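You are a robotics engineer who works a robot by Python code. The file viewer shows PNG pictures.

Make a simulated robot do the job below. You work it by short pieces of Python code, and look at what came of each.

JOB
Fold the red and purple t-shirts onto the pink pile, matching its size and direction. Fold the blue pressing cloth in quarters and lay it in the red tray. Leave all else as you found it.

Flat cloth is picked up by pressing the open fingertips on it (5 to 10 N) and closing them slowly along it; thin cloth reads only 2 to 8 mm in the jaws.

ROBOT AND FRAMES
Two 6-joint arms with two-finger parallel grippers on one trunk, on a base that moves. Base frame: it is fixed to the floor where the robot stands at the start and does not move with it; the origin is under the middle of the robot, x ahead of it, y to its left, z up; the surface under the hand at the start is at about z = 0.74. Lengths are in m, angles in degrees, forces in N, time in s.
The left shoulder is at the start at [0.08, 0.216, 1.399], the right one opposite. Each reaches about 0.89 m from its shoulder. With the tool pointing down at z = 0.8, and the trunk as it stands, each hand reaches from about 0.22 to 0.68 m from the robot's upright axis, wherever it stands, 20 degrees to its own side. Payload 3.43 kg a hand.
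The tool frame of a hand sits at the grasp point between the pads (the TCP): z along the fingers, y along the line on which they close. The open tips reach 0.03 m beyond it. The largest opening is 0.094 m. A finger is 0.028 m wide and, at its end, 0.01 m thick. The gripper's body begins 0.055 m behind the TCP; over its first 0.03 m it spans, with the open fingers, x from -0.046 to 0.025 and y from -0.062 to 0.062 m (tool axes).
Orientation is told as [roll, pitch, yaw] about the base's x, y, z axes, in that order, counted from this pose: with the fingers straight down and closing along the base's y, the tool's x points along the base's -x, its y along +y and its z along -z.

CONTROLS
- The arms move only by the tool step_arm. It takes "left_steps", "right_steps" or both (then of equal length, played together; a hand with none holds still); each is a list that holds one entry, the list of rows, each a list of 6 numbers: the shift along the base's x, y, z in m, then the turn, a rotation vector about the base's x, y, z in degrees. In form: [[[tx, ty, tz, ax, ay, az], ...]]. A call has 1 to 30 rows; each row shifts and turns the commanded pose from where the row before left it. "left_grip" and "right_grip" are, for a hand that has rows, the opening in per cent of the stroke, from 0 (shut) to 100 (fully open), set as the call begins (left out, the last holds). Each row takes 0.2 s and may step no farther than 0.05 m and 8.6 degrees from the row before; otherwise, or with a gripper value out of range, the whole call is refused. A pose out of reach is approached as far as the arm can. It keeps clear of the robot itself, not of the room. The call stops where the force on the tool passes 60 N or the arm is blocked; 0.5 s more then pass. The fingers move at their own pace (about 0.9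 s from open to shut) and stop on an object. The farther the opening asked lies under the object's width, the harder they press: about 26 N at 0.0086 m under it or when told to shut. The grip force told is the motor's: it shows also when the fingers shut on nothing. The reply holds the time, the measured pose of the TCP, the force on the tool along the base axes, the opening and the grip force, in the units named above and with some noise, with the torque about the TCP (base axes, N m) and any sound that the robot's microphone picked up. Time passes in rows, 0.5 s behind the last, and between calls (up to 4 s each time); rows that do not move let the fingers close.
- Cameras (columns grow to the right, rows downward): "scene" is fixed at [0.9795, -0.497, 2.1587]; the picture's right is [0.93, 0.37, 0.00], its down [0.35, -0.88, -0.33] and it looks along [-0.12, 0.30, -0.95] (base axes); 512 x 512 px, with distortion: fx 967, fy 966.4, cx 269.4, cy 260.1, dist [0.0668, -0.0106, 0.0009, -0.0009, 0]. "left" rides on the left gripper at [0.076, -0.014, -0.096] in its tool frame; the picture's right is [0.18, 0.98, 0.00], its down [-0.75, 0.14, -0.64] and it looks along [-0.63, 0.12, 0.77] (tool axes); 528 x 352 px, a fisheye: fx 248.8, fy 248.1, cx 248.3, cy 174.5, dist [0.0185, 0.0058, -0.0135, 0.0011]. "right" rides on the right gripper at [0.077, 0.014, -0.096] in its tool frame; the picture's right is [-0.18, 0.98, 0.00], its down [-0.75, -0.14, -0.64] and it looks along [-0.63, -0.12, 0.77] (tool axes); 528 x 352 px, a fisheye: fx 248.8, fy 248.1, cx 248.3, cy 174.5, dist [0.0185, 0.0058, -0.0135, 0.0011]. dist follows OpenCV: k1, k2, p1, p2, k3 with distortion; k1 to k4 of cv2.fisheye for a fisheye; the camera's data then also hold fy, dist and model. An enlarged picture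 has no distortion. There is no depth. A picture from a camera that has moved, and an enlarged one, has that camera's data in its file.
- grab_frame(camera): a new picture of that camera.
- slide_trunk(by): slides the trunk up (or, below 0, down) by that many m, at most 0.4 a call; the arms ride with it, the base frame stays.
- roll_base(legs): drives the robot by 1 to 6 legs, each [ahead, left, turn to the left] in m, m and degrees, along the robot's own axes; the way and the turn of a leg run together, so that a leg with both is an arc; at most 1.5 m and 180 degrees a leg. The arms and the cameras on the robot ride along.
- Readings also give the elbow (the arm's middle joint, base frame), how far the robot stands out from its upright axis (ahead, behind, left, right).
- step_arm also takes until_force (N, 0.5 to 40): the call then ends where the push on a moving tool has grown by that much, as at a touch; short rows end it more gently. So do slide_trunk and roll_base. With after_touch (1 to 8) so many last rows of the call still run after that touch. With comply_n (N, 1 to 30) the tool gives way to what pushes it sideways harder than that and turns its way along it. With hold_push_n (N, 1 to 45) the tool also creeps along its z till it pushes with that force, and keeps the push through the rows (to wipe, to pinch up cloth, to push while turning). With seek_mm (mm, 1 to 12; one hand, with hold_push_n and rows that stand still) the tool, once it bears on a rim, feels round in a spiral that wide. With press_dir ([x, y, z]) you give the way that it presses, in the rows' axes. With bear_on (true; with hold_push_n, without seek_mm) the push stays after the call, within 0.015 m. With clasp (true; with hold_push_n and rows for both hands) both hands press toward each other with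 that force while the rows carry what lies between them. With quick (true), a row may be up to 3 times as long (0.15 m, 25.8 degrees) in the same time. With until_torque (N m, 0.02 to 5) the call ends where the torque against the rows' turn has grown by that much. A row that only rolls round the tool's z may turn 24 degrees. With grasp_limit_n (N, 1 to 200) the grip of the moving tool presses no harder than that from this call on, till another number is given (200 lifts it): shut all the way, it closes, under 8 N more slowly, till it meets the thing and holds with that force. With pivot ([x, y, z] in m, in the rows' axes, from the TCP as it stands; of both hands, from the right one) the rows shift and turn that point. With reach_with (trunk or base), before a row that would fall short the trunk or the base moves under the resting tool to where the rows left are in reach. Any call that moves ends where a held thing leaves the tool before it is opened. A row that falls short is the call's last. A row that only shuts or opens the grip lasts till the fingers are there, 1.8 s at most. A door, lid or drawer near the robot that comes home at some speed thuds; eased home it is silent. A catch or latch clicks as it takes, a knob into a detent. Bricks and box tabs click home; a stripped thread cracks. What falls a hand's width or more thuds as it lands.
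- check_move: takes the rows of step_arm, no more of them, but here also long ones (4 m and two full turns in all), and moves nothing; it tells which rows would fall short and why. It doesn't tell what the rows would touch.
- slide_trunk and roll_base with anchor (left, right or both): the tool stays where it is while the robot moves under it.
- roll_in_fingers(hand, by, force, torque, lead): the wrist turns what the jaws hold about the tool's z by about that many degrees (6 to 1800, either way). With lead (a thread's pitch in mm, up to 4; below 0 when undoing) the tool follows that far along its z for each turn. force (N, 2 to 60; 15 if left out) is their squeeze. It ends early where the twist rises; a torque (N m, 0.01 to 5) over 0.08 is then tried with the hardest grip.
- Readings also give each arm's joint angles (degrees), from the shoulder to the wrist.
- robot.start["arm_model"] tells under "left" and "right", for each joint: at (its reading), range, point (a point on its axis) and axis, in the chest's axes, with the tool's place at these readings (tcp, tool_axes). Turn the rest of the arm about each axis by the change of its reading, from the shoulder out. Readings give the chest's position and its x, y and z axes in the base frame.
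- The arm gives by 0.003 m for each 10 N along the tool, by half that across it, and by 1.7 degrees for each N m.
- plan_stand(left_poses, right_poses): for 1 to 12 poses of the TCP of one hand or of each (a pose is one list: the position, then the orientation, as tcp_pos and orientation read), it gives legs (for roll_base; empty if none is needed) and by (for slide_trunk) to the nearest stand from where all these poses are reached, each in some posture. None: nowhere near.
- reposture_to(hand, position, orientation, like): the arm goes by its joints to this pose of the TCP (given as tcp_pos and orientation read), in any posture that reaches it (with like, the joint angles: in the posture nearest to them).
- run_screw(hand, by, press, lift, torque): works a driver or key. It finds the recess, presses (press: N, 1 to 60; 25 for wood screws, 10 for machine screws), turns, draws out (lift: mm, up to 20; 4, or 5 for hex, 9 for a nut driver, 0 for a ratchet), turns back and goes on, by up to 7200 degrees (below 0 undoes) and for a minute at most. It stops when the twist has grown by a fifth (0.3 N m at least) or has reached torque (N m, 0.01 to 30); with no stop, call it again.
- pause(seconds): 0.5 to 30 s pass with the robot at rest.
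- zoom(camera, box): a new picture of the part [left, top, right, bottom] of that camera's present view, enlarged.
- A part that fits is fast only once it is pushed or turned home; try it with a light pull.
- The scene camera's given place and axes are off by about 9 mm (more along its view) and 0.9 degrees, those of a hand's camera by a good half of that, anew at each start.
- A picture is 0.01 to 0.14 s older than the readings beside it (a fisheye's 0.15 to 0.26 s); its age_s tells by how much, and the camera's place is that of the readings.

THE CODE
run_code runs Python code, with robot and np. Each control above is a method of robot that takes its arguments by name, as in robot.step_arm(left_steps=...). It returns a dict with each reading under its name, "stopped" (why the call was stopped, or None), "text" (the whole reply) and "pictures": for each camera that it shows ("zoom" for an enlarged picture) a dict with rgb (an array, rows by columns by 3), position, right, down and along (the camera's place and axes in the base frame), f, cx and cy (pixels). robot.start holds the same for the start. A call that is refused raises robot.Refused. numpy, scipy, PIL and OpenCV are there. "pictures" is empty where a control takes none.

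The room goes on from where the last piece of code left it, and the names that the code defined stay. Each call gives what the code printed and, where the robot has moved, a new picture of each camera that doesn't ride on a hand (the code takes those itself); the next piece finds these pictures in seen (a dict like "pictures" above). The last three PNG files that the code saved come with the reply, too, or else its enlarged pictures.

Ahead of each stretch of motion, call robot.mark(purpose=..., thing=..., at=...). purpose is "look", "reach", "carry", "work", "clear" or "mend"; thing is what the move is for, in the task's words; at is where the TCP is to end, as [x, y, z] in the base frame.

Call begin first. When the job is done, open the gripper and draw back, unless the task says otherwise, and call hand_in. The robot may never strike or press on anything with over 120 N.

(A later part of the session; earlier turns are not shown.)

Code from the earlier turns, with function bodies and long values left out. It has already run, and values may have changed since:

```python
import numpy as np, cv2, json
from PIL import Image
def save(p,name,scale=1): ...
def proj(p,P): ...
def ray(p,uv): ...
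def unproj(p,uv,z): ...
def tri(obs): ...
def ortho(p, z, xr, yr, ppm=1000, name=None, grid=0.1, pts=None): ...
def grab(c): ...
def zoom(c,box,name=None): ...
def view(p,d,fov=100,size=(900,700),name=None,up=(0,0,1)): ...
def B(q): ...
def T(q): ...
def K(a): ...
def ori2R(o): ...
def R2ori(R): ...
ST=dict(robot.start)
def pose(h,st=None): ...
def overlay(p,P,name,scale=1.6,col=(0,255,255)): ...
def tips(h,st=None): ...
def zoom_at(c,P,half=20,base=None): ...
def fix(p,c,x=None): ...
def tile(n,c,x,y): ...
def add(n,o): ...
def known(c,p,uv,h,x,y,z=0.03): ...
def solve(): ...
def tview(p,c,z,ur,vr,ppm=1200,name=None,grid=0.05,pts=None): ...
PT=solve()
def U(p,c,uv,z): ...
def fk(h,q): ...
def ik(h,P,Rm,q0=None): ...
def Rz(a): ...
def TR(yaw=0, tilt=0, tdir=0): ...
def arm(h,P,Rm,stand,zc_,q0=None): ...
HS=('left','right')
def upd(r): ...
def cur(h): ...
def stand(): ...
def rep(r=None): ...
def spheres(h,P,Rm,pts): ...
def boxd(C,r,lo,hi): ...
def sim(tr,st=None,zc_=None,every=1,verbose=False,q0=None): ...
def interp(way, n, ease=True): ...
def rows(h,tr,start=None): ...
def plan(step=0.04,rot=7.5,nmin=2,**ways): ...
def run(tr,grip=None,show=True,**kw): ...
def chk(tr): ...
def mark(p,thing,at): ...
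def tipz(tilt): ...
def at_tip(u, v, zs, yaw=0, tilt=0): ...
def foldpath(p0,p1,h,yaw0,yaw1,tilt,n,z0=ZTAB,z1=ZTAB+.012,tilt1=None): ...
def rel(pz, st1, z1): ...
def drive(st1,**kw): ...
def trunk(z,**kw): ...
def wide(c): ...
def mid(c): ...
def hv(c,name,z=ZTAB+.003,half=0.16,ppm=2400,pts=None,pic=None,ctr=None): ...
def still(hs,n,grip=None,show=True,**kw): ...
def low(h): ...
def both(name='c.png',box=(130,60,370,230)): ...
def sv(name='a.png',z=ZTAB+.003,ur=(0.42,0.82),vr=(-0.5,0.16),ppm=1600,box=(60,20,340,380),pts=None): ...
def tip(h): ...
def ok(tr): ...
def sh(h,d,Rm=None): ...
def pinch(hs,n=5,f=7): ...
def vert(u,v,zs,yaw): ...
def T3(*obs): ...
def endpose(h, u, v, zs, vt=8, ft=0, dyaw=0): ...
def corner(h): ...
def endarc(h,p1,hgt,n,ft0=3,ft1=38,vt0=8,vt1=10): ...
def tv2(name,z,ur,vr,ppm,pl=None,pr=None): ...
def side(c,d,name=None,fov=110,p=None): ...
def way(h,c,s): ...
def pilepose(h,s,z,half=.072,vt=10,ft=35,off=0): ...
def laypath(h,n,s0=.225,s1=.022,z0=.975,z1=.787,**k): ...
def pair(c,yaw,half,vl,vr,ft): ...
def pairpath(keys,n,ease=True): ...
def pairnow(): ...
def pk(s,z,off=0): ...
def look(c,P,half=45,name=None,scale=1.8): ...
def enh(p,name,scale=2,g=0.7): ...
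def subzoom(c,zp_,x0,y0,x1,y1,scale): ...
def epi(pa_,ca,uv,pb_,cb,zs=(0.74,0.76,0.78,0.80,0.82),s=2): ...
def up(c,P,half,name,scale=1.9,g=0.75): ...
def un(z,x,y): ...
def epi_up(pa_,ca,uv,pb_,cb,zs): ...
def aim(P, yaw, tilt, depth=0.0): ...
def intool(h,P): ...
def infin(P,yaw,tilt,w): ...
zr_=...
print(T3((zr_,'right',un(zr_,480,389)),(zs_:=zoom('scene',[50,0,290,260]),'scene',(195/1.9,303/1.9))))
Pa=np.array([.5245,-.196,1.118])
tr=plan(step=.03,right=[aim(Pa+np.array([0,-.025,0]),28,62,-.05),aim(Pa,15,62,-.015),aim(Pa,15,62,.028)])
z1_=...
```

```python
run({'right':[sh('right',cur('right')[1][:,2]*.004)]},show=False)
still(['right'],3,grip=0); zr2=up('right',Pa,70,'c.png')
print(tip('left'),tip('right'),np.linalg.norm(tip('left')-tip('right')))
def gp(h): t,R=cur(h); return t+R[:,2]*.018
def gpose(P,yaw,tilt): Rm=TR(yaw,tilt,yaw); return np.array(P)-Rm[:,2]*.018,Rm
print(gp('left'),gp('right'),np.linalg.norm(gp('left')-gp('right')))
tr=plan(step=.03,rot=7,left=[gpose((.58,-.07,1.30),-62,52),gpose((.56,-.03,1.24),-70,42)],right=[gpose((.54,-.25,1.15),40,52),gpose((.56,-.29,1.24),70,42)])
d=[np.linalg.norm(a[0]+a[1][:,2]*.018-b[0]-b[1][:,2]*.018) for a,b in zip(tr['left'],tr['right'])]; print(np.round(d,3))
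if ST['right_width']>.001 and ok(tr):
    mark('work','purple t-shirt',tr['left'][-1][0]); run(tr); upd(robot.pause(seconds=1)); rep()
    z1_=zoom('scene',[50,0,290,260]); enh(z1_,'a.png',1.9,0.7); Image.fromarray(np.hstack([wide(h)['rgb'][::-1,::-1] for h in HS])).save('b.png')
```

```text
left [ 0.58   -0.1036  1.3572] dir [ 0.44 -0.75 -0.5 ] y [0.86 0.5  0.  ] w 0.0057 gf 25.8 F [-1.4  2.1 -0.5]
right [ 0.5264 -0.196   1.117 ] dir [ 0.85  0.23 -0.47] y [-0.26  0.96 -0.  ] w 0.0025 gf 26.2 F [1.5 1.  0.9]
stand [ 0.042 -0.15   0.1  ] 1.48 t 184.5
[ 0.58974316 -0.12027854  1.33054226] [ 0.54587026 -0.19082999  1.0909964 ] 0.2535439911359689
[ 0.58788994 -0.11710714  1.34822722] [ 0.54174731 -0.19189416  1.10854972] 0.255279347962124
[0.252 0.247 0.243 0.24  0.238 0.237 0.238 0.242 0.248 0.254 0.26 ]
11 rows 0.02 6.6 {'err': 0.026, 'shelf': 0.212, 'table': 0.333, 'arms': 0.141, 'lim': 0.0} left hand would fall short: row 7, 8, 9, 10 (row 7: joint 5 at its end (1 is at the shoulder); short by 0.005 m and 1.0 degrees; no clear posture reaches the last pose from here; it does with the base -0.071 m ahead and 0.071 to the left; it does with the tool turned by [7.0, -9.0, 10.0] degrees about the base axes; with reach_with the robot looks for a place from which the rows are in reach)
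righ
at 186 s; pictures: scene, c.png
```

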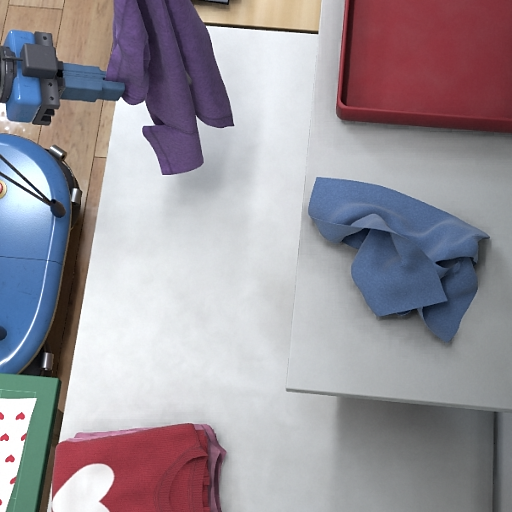

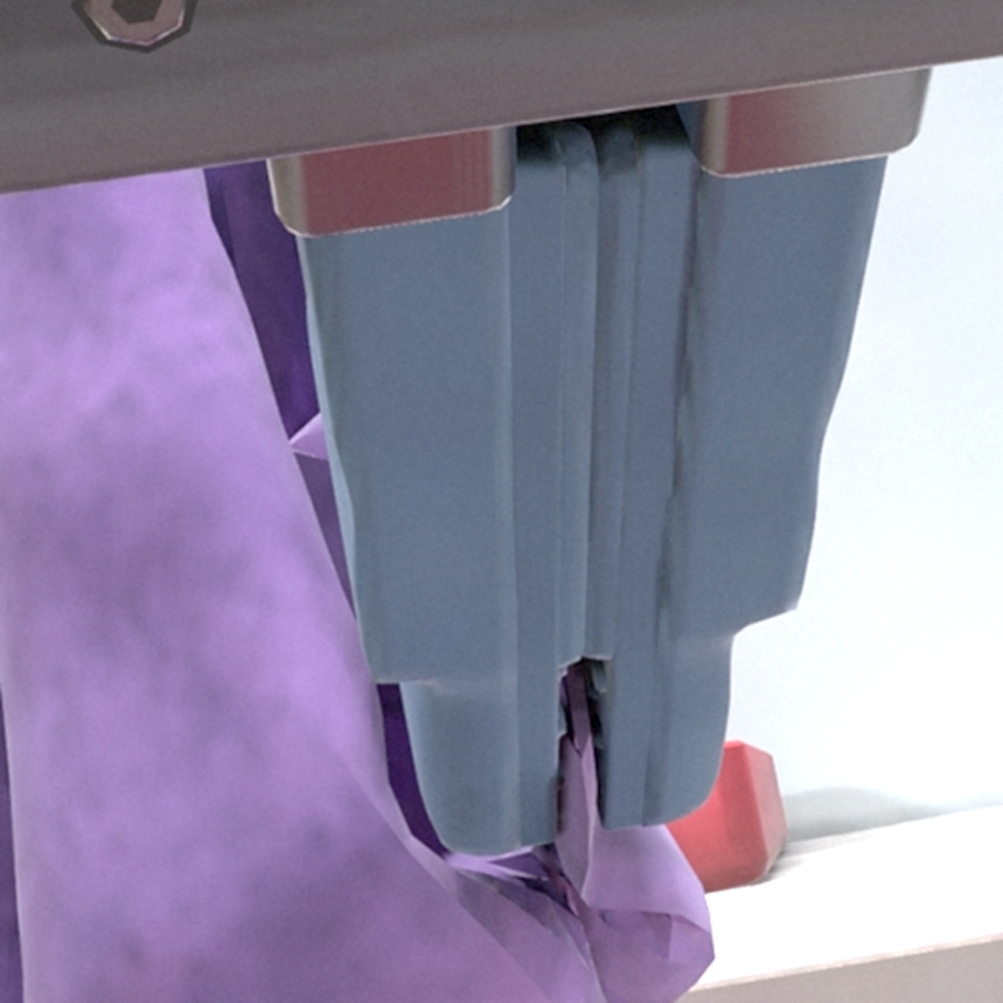

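```python
tr=plan(step=.03,rot=7,left=[endpose('left',.58,-.07,1.28,40,48,15),endpose('left',.57,-.025,1.23,22,48)],right=[endpose('right',.55,-.25,1.14,30,55,-35),endpose('right',.57,-.29,1.23,22,48)])
d=[np.linalg.norm(a[0]+a[1][:,2]*.018-b[0]-b[1][:,2]*.018) for a,b in zip(tr['left'],tr['right'])]; print(np.round(d,3))
sim(tr,every=3,verbose=True)
if ok(tr) and max(d)<.265:
    mark('work','purple t-shirt',tr['left'][-1][0]); run(tr); upd(robot.pause(seconds=1)); rep()
    z1_=zoom('scene',[50,0,290,260]); enh(z1_,'a.png',1.9,0.7); Image.fromarray(np.hstack([wide(h)['rgb'][::-1,::-1] for h in HS])).save('b.png')
```

```text
[0.254 0.253 0.25  0.246 0.242 0.237 0.232 0.228 0.225 0.224 0.222 0.223 0.227 0.234 0.241 0.249]
0 l q[  -3   29  128   48 -106  -23] e0.000 sh0.305 tb0.407 r q[-27 -14 127 -13 -51  11] e0.000 sh0.219 tb0.332 arms 0.142
3 l q[  -3   25  132   44 -104  -34] e0.000 sh0.308 tb0.401 r q[-22 -17 128  -7 -44  -9] e0.000 sh0.220 tb0.331 arms 0.141
6 l q[ -2  18 136  40 -98 -51] e0.000 sh0.308 tb0.398 r q[-14 -19 130  11 -39 -43] e0.000 sh0.228 tb0.339 arms 0.148
9 l q[  0  10 139  38 -89 -71] e0.000 sh0.300 tb0.406 r q[ -5 -17 134  27 -51 -74] e0.000 sh0.242 tb0.340 arms 0.164
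12 l q[ -2   9 140  28 -96 -78] e0.000 sh0.288 tb0.407 r q[ -1  -4 140  24 -80 -81] e0.000 sh0.256 tb0.335 arms 0.183
15 l q[  -3    8  141   20 -100  -84] e0.000 sh0.272 tb0.409 r q[   0    8  141   22 -100  -86] e0.000 sh0.272 tb0.345 arms 0.207
16 rows 0.017 6.8 {'err': 0.0, 'shelf': 0.219, 'table': 0.331, 'arms': 0.141, 'lim': 5.931} every row is in reach
left [ 0.5446 -0.026   1.2519] dir [ 0.69 -0.38 -0.62] y [0.67 0.   0.74] w 0.005 gf 26.0 F [ 0.4  2.  -1.4]
right [ 0.5451 -0.2894  1.2517] dir [ 0.69  0.38 -0.62] y [-0.67  0.   -0.74] w 0.0027 gf 26.5 F [-0.4  0.2  1.1]
stand [ 0.042 -0.15   0.1  ] 1.48 t 189.8
left [ 0.5449 -0.026   1.2519] dir [ 0.69 -0.38 -0.62] y [0.67 0.   0.74] w 0.005 gf 26.0 F [ 0.7  1.7 -1.4]
right [ 0.5453 -0.2892  1.2515] dir [ 0.69  0.38 -0.62] y [-0.67  0.   -0.74] w 0.0027 gf 25.9 F [-0.3  0.3  1.1]
stand [ 0.042 -0.15   0.1  ] 1.48 t 191.1
at 192 s; pictures: scene, a.png, b.png
```

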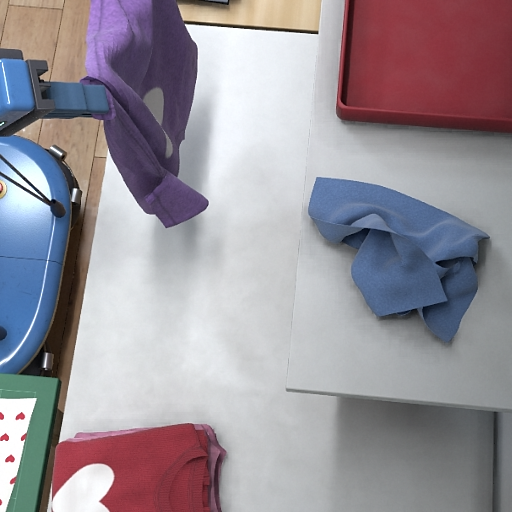

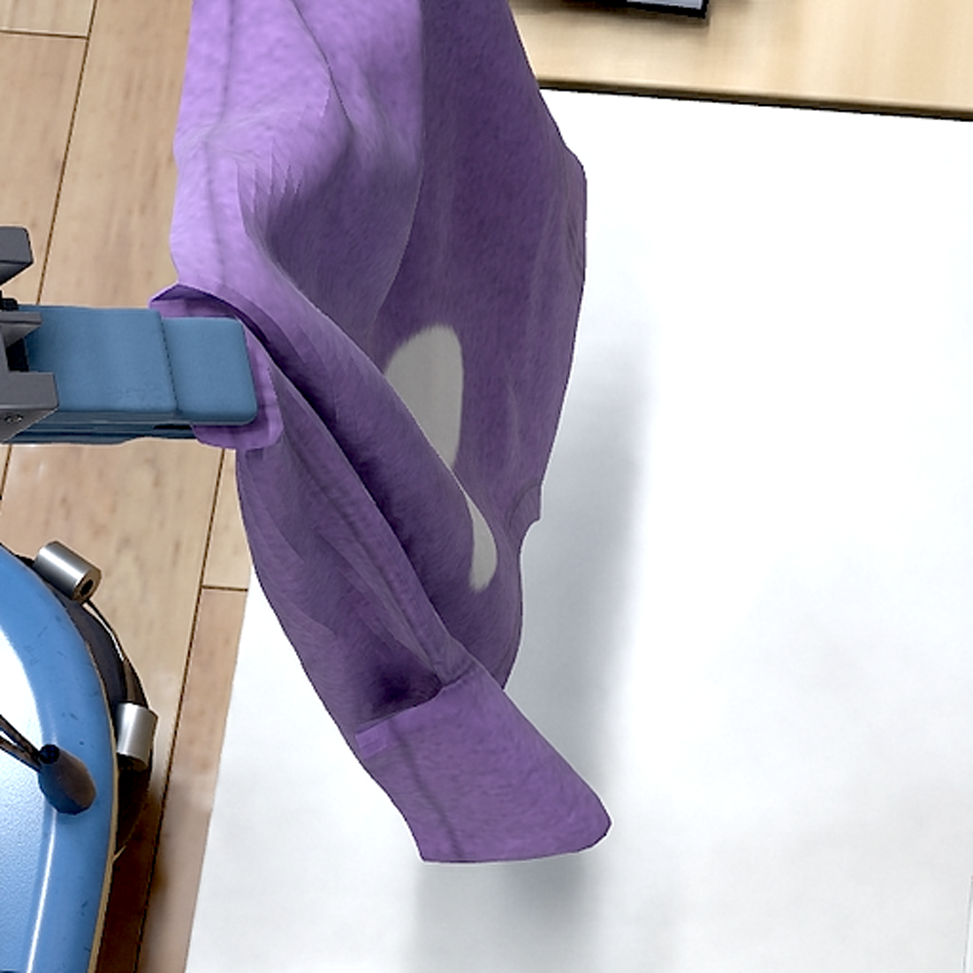

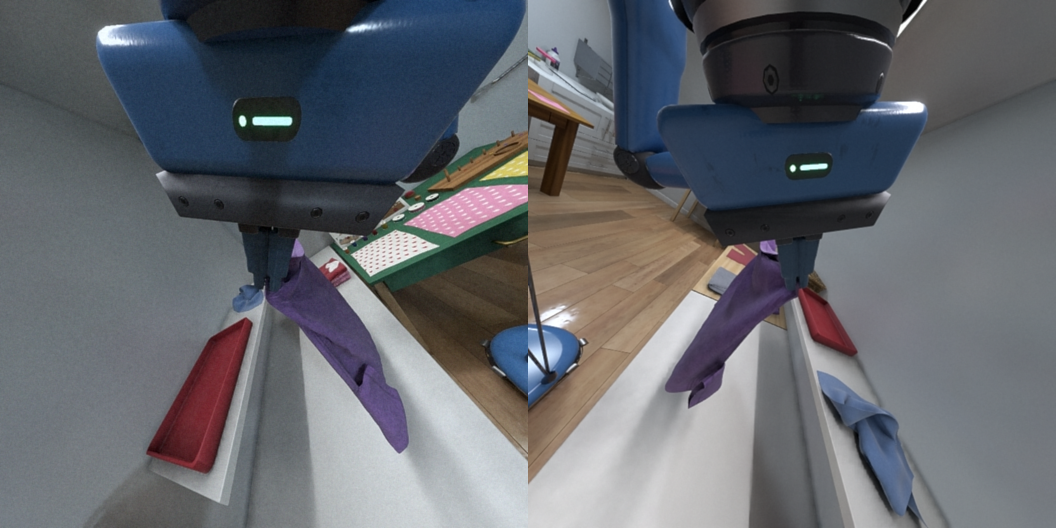

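```python
tr={h:[sh(h,(0,s*.005*i,0)) for i in range(1,5)] for h,s in(('left',1),('right',-1))}
run(tr,until_force=5,show=False); upd(robot.pause(seconds=.5)); rep()
z1_=zoom('scene',[50,0,290,260]); enh(z1_,'a.png',1.9,0.7); Image.fromarray(np.hstack([zoom(h,[130,20,380,230])['rgb'][::-1,::-1] for h in HS])).save('b.png')
```

```text
left [ 0.545  -0.0061  1.2515] dir [ 0.69 -0.38 -0.62] y [0.67 0.   0.74] w 0.005 gf 26.1 F [-0.4  1.4 -1.5]
right [ 0.5453 -0.3088  1.2518] dir [ 0.69  0.38 -0.62] y [-0.67  0.   -0.74] w 0.0027 gf 26.0 F [ 0.6  0.3 -0.5]
stand [ 0.042 -0.15   0.1  ] 1.48 t 194.5
at 196 s; pictures: scene, a.png, b.png
```

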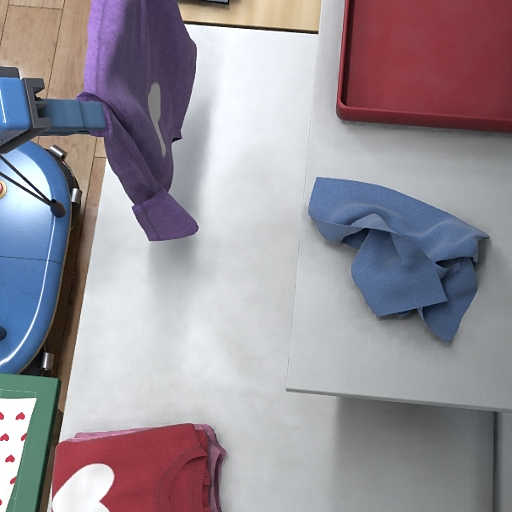

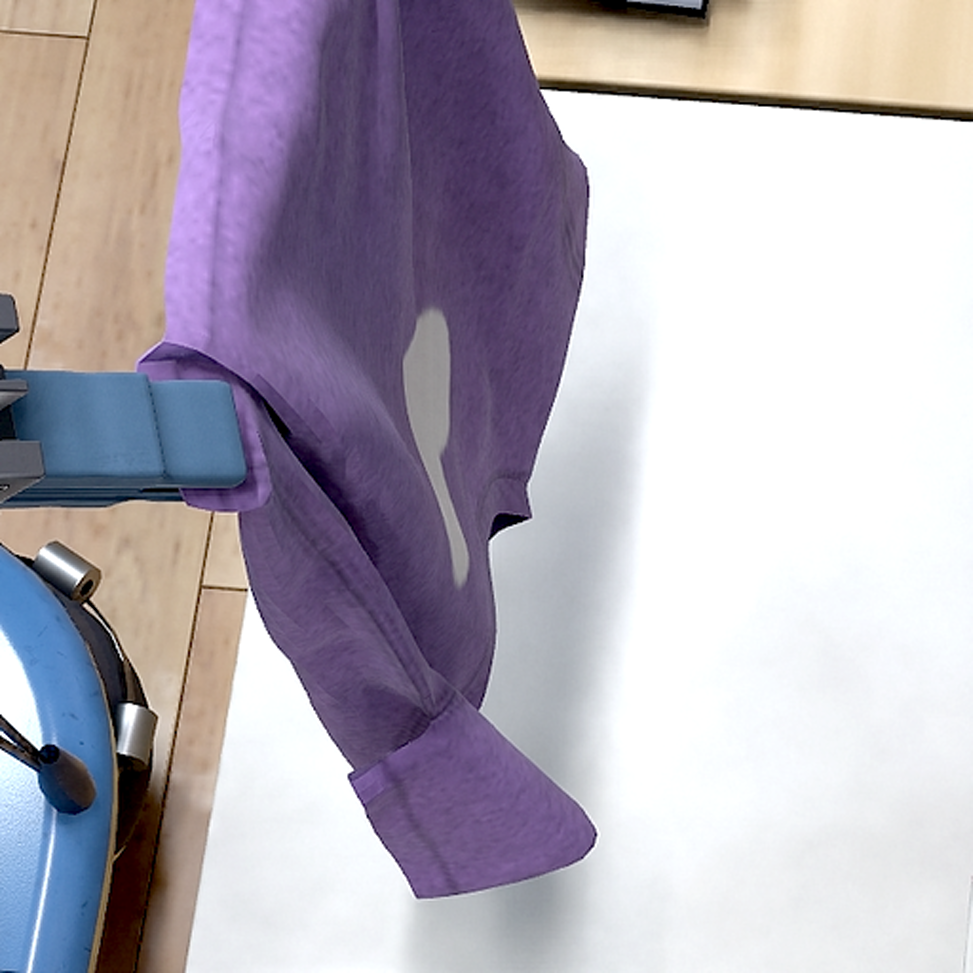

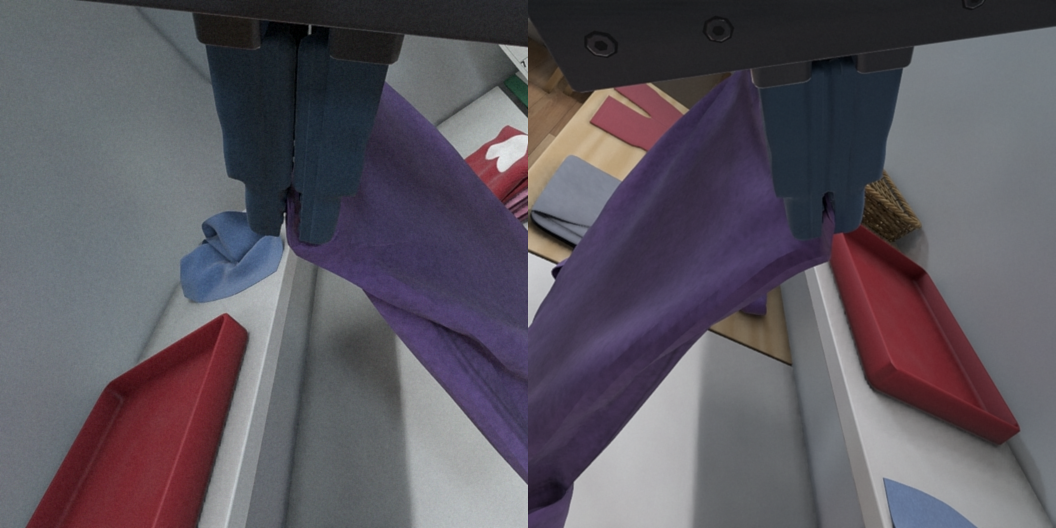

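```python
rep()
p=grab('scene'); Image.fromarray(p['rgb']).resize((1024,1024),Image.LANCZOS).save('a.png')
a=[grab(h)['rgb'] for h in HS]; Image.fromarray(np.hstack(a)).save('b.png')
```

```text
left [ 0.545  -0.0061  1.2515] dir [ 0.69 -0.38 -0.62] y [0.67 0.   0.74] w 0.005 gf 26.1 F [-0.4  1.4 -1.5]
right [ 0.5453 -0.3088  1.2518] dir [ 0.69  0.38 -0.62] y [-0.67  0.   -0.74] w 0.0027 gf 26.0 F [ 0.6  0.3 -0.5]
stand [ 0.042 -0.15   0.1  ] 1.48 t 194.5
at 196 s; pictures: a.png, b.png
```

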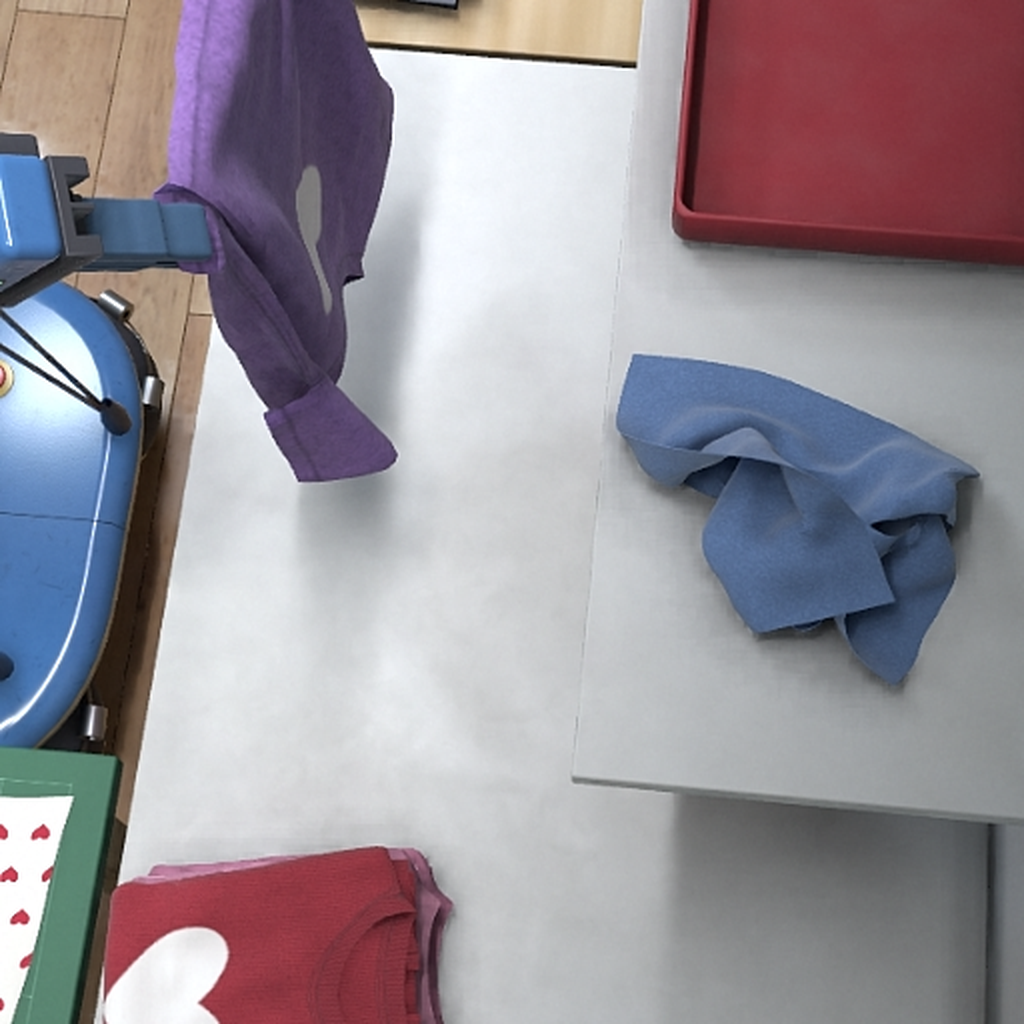

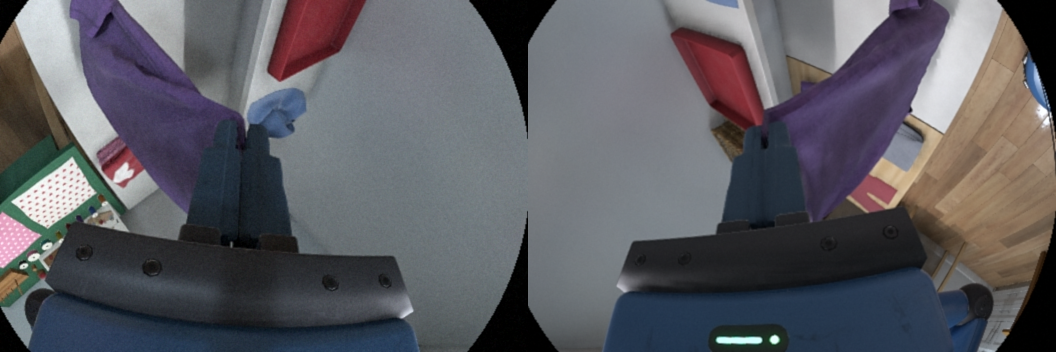

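```python
pl=grab('left');pr=grab('right')
vl=view(fix(pl,'left'),B([0.05,-0.45,-0.6]),90,(700,700),up=B([0,-1,1.])); vr_=view(fix(pr,'right'),B([0.05,0.45,-0.6]),90,(700,700),up=B([0,1,1.]))
Image.fromarray(np.hstack([vl['rgb'],vr_['rgb']])).save('a.png')
zs=zoom('scene',[60,0,260,260],'b.png')
print(T(pl['position']),T(pr['position']))
print(ST['left_joint angles'],ST['right_joint angles'])
```

```text
[0.49049287 0.10221545 1.2809    ] [ 0.49132149 -0.41609596  1.2811    ]
[1.0, 8.1, 0.0, 140.8, 23.6, -100.5, -86.3] [4.4, 7.8, 0.0, 141.1, 25.8, -100.9, -87.9]
at 196 s; pictures: a.png, b.png
```

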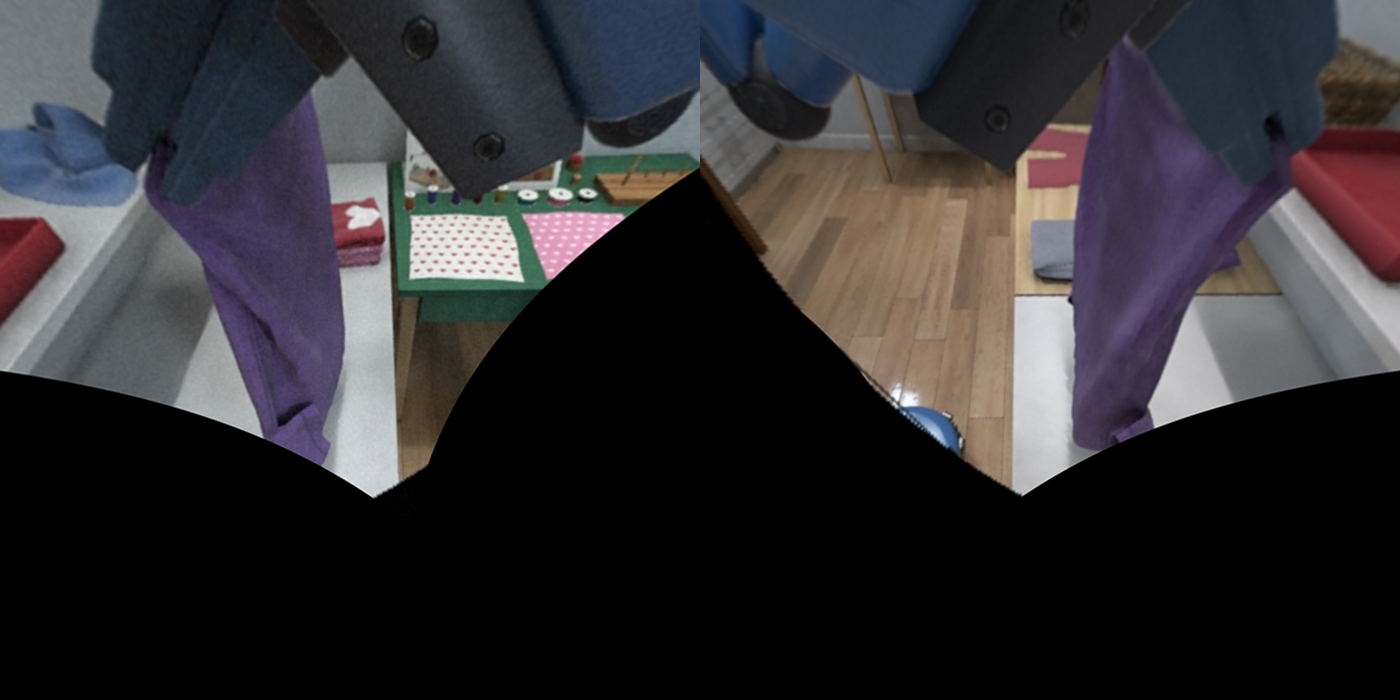

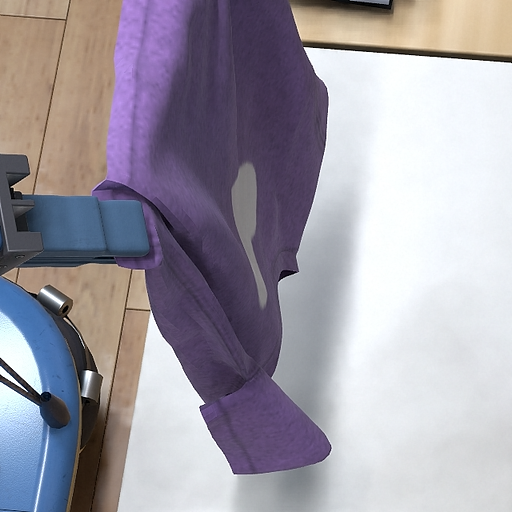

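```python
import linecache
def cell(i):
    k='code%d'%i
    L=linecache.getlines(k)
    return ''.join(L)
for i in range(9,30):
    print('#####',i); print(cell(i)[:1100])
```

```text
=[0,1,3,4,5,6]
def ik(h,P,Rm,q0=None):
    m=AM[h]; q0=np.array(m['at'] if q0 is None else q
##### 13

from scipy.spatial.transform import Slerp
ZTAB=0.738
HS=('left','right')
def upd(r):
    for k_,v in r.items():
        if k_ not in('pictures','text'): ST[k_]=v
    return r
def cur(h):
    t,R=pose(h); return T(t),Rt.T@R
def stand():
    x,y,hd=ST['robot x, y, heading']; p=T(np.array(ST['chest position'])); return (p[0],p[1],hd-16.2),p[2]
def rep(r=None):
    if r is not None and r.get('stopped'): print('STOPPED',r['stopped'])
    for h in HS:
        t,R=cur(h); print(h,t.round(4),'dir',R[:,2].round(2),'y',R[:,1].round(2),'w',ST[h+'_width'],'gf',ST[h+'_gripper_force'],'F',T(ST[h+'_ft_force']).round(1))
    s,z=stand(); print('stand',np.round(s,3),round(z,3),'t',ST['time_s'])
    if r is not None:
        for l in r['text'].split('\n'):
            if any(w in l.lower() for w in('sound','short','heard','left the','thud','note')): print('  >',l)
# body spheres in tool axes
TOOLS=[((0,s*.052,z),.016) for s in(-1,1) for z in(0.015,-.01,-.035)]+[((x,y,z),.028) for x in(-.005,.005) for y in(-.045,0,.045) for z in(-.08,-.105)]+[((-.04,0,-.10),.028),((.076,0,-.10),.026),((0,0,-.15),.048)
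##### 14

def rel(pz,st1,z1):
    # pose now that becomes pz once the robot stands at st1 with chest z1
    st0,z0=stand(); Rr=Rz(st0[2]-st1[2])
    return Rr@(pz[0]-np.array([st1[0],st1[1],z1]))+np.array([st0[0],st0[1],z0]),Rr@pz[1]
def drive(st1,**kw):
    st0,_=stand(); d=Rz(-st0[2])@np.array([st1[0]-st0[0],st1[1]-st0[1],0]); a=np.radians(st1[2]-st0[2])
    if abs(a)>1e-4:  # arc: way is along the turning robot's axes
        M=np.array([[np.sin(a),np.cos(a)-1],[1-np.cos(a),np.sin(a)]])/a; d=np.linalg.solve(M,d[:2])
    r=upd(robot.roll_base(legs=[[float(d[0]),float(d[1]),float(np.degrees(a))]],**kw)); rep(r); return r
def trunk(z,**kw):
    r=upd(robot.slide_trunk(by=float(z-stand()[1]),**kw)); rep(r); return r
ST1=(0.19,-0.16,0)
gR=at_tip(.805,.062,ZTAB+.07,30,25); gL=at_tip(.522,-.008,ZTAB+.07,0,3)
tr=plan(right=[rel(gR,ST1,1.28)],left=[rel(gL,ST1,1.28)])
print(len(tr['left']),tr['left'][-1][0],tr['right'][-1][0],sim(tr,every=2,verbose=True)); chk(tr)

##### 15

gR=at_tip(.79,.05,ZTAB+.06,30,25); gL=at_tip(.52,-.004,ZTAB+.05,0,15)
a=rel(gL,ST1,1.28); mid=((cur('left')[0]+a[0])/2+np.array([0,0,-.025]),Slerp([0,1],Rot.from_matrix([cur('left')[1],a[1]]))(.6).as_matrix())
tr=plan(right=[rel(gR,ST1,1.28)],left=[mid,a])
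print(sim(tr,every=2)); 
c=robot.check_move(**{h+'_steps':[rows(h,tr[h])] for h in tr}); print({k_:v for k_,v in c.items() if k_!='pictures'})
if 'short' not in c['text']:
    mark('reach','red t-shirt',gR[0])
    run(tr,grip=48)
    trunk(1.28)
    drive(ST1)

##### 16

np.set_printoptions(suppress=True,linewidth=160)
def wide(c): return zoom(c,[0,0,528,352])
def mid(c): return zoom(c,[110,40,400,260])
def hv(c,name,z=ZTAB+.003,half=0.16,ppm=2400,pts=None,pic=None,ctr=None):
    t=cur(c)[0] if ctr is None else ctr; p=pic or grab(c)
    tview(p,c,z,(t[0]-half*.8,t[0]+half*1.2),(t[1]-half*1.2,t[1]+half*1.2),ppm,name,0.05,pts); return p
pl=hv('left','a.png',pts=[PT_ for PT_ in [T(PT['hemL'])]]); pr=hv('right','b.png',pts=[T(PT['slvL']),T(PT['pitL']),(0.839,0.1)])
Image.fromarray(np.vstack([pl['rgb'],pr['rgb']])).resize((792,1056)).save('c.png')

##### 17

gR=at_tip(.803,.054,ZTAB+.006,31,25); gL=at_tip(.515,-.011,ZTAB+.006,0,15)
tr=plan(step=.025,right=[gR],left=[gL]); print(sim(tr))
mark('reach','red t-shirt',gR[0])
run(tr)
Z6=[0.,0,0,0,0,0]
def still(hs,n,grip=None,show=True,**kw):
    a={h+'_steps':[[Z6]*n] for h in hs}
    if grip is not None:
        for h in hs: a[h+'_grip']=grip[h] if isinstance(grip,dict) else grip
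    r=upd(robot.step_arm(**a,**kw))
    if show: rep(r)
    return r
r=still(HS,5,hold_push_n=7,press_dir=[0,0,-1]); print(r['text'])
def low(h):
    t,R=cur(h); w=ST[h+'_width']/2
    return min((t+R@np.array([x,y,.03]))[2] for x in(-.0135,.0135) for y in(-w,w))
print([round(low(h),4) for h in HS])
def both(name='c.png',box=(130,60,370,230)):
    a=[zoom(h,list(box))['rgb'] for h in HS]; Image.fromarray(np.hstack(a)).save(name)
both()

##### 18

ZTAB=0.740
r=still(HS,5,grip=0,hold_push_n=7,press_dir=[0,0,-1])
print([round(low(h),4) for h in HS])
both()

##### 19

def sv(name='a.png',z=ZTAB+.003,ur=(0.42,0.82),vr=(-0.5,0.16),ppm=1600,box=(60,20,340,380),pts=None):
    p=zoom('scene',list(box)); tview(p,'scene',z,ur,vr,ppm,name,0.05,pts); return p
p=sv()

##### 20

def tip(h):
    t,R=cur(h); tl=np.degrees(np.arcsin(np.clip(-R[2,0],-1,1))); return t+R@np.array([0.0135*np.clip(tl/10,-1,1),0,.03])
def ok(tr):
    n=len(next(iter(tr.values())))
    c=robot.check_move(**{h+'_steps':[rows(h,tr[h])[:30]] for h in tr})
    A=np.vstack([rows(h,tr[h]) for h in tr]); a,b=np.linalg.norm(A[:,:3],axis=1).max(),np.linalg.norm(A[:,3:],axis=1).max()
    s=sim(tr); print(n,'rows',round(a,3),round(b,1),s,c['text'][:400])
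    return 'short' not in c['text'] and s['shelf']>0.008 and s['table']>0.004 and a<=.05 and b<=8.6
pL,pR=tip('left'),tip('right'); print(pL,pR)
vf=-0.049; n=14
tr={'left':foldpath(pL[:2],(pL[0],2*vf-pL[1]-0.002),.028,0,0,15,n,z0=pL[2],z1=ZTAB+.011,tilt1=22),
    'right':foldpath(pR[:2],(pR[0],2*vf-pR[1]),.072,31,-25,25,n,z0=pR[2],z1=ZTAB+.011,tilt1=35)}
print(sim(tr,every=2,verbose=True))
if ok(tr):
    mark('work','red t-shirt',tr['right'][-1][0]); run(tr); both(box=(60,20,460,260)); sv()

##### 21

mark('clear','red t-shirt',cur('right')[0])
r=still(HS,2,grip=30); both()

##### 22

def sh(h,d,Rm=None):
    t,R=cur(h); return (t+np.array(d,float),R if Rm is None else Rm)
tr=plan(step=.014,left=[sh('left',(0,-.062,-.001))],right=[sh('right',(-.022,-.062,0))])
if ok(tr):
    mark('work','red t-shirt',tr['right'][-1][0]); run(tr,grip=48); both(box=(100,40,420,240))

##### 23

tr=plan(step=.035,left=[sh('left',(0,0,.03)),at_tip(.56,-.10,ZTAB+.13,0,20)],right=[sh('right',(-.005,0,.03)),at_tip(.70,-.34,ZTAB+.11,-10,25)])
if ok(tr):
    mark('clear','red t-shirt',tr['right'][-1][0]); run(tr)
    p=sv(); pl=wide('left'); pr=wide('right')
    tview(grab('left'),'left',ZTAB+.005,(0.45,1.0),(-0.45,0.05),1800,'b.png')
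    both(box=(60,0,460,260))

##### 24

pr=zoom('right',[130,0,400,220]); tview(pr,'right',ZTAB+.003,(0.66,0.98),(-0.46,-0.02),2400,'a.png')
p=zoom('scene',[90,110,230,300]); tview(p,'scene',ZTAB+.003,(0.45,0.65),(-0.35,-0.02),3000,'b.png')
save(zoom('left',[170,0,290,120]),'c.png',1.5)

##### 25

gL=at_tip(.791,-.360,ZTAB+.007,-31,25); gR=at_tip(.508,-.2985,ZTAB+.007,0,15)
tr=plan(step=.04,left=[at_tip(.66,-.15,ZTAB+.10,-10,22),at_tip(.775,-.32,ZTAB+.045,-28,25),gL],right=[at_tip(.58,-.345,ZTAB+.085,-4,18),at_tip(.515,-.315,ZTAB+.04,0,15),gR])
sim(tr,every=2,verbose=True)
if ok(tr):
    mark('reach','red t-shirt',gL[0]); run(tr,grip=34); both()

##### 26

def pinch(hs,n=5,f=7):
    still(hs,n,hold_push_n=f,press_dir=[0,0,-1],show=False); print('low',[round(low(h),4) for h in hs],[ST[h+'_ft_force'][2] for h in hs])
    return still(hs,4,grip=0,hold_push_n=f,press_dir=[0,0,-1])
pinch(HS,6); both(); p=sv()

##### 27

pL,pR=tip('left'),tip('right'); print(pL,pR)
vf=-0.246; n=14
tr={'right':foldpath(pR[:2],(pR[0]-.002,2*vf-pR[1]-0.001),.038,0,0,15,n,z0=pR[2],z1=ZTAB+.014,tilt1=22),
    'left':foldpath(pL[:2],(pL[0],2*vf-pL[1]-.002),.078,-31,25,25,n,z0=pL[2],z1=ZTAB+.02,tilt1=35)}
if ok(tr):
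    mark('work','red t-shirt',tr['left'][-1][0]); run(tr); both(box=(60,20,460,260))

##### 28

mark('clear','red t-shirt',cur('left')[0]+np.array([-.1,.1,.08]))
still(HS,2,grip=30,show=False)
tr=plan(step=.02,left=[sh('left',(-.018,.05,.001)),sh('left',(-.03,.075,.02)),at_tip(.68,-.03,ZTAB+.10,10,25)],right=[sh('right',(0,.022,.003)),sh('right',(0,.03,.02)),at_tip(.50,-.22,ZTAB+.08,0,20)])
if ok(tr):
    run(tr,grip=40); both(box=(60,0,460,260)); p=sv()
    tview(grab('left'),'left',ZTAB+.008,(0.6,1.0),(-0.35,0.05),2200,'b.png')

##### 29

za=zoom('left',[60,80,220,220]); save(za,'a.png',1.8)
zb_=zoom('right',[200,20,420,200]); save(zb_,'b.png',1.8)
at 196 s; pictures: none, as the robot has not moved
```

```python
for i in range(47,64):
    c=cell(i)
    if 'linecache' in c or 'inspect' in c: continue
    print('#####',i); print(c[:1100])
print({k:T(v).round(3) for k,v in PT.items()})
```

```text
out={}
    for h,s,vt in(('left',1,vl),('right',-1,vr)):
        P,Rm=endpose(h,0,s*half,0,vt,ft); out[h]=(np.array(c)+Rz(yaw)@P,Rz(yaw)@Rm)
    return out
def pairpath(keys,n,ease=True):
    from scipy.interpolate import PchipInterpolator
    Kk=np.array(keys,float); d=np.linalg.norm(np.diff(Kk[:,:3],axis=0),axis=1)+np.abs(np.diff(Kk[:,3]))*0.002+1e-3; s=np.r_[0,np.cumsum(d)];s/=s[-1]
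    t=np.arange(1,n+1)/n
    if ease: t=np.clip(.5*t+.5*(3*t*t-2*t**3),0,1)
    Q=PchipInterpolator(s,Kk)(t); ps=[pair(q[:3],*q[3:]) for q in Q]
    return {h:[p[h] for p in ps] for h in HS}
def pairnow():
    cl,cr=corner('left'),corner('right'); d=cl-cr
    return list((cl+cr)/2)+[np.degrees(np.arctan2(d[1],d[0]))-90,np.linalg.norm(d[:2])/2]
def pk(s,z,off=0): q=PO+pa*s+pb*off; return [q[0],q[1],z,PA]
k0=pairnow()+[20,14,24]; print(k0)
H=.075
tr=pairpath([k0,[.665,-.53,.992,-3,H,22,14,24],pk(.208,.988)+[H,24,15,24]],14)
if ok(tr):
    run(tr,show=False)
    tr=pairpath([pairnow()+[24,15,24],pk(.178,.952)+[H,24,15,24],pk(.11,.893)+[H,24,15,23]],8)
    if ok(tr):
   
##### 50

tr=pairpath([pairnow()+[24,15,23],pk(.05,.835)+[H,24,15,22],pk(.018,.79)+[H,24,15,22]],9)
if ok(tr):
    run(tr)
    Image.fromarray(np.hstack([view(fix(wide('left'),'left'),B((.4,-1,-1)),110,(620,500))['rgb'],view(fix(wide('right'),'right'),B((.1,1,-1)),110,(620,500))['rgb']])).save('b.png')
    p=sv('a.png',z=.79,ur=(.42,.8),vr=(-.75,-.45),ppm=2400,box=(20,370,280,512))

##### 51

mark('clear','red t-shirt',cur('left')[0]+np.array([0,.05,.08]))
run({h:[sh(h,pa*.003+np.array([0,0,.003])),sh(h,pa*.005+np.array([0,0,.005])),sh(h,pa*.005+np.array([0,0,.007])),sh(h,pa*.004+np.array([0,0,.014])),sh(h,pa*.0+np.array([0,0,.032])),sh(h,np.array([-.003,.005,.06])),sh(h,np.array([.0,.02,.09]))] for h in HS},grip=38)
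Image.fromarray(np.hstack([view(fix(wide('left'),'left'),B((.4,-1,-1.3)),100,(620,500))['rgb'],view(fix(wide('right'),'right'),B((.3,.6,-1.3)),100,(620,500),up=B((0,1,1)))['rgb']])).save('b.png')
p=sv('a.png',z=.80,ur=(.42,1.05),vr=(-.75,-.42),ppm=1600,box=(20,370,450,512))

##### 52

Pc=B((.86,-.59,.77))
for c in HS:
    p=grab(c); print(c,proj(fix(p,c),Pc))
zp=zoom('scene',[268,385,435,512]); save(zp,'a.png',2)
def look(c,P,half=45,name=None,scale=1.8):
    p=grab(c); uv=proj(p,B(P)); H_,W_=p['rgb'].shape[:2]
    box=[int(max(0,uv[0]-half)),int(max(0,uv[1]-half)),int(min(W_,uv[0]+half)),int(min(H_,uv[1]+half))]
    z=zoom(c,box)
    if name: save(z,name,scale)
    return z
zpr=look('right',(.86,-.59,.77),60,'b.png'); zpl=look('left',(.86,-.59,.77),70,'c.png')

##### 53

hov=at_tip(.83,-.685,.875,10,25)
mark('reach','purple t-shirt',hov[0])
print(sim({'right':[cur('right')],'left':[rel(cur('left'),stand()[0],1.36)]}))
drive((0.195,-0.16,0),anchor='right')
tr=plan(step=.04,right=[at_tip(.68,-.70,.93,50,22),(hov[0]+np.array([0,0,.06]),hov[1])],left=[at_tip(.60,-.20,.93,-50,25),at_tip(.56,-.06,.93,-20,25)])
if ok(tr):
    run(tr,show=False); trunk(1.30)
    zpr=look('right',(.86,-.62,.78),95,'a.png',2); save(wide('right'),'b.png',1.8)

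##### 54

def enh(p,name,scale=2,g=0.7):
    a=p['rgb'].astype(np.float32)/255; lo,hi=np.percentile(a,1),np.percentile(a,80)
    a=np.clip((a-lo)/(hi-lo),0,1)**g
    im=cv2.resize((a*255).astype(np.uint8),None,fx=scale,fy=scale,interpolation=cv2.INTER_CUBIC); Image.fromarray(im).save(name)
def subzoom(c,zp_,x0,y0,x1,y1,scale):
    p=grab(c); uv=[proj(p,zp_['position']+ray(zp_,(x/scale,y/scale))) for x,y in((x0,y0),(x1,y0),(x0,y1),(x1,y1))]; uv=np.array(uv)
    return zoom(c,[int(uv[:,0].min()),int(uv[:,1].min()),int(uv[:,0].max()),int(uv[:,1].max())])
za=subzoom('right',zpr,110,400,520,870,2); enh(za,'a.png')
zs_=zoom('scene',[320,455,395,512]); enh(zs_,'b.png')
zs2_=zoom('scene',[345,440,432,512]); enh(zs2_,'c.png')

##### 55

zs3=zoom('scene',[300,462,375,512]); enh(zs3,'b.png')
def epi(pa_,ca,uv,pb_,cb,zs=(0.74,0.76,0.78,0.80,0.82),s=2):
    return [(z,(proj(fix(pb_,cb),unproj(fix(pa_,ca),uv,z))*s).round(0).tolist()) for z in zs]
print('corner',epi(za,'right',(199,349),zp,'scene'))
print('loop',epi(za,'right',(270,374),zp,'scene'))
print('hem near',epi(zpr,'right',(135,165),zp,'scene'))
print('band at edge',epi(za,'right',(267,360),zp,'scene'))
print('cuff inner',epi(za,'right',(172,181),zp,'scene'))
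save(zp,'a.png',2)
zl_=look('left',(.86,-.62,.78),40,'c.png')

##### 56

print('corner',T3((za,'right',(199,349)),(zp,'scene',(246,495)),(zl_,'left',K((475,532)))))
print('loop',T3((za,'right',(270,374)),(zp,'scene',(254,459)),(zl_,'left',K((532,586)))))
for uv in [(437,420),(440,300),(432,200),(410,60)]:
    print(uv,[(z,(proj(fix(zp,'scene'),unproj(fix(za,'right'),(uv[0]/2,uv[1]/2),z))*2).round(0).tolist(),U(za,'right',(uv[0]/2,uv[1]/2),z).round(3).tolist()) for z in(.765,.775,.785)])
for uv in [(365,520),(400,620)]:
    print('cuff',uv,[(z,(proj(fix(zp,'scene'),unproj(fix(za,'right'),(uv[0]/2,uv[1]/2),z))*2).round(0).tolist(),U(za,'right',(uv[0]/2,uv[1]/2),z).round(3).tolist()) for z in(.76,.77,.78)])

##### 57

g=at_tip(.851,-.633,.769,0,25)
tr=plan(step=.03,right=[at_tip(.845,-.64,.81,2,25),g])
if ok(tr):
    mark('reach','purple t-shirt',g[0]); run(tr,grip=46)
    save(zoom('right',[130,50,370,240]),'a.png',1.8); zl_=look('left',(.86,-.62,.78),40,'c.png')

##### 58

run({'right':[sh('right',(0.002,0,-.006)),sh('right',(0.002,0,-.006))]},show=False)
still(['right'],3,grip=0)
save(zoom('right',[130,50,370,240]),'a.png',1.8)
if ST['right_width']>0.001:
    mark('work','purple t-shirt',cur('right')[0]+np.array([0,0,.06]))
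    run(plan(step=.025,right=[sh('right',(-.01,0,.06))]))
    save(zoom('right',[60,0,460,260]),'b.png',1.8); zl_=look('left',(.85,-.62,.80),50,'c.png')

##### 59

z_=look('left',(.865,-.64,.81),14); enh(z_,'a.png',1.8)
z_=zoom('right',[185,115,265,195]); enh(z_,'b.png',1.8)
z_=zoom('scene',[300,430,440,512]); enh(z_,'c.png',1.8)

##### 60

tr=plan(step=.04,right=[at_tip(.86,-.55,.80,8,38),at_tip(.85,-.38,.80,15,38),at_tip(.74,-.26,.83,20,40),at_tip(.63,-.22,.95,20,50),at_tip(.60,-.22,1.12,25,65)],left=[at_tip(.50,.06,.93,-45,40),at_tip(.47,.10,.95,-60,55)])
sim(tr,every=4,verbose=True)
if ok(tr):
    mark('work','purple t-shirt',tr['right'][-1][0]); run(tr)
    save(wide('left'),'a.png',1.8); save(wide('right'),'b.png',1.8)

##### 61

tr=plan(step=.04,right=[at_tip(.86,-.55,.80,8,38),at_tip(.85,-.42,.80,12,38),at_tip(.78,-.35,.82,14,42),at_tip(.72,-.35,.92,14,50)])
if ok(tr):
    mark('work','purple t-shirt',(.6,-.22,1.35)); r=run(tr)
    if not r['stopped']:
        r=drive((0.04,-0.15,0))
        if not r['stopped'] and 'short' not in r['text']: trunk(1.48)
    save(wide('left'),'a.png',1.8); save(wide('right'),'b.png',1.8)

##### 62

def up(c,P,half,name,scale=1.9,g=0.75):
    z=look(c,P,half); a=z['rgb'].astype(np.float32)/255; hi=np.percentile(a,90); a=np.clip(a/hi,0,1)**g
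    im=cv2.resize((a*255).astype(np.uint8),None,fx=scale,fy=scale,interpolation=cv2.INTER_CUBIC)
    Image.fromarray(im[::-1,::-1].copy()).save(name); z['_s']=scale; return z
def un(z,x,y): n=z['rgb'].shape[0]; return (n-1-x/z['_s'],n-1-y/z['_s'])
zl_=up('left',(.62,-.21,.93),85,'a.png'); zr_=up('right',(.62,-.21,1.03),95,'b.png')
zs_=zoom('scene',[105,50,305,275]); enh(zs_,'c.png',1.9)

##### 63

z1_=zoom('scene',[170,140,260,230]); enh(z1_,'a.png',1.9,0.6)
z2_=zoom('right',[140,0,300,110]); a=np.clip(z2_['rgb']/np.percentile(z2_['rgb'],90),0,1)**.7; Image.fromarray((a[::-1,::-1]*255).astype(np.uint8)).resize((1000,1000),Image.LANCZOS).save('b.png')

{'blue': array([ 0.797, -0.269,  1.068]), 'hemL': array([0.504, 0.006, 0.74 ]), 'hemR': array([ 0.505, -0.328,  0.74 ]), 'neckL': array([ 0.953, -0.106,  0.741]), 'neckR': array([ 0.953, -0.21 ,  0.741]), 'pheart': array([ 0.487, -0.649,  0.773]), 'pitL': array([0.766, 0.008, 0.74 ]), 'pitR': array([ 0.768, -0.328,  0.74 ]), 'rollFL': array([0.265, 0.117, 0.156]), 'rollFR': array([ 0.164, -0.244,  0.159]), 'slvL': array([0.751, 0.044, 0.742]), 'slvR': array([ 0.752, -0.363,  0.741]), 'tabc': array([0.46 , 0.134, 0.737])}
at 196 s; pictures: none, as the robot has not moved
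```

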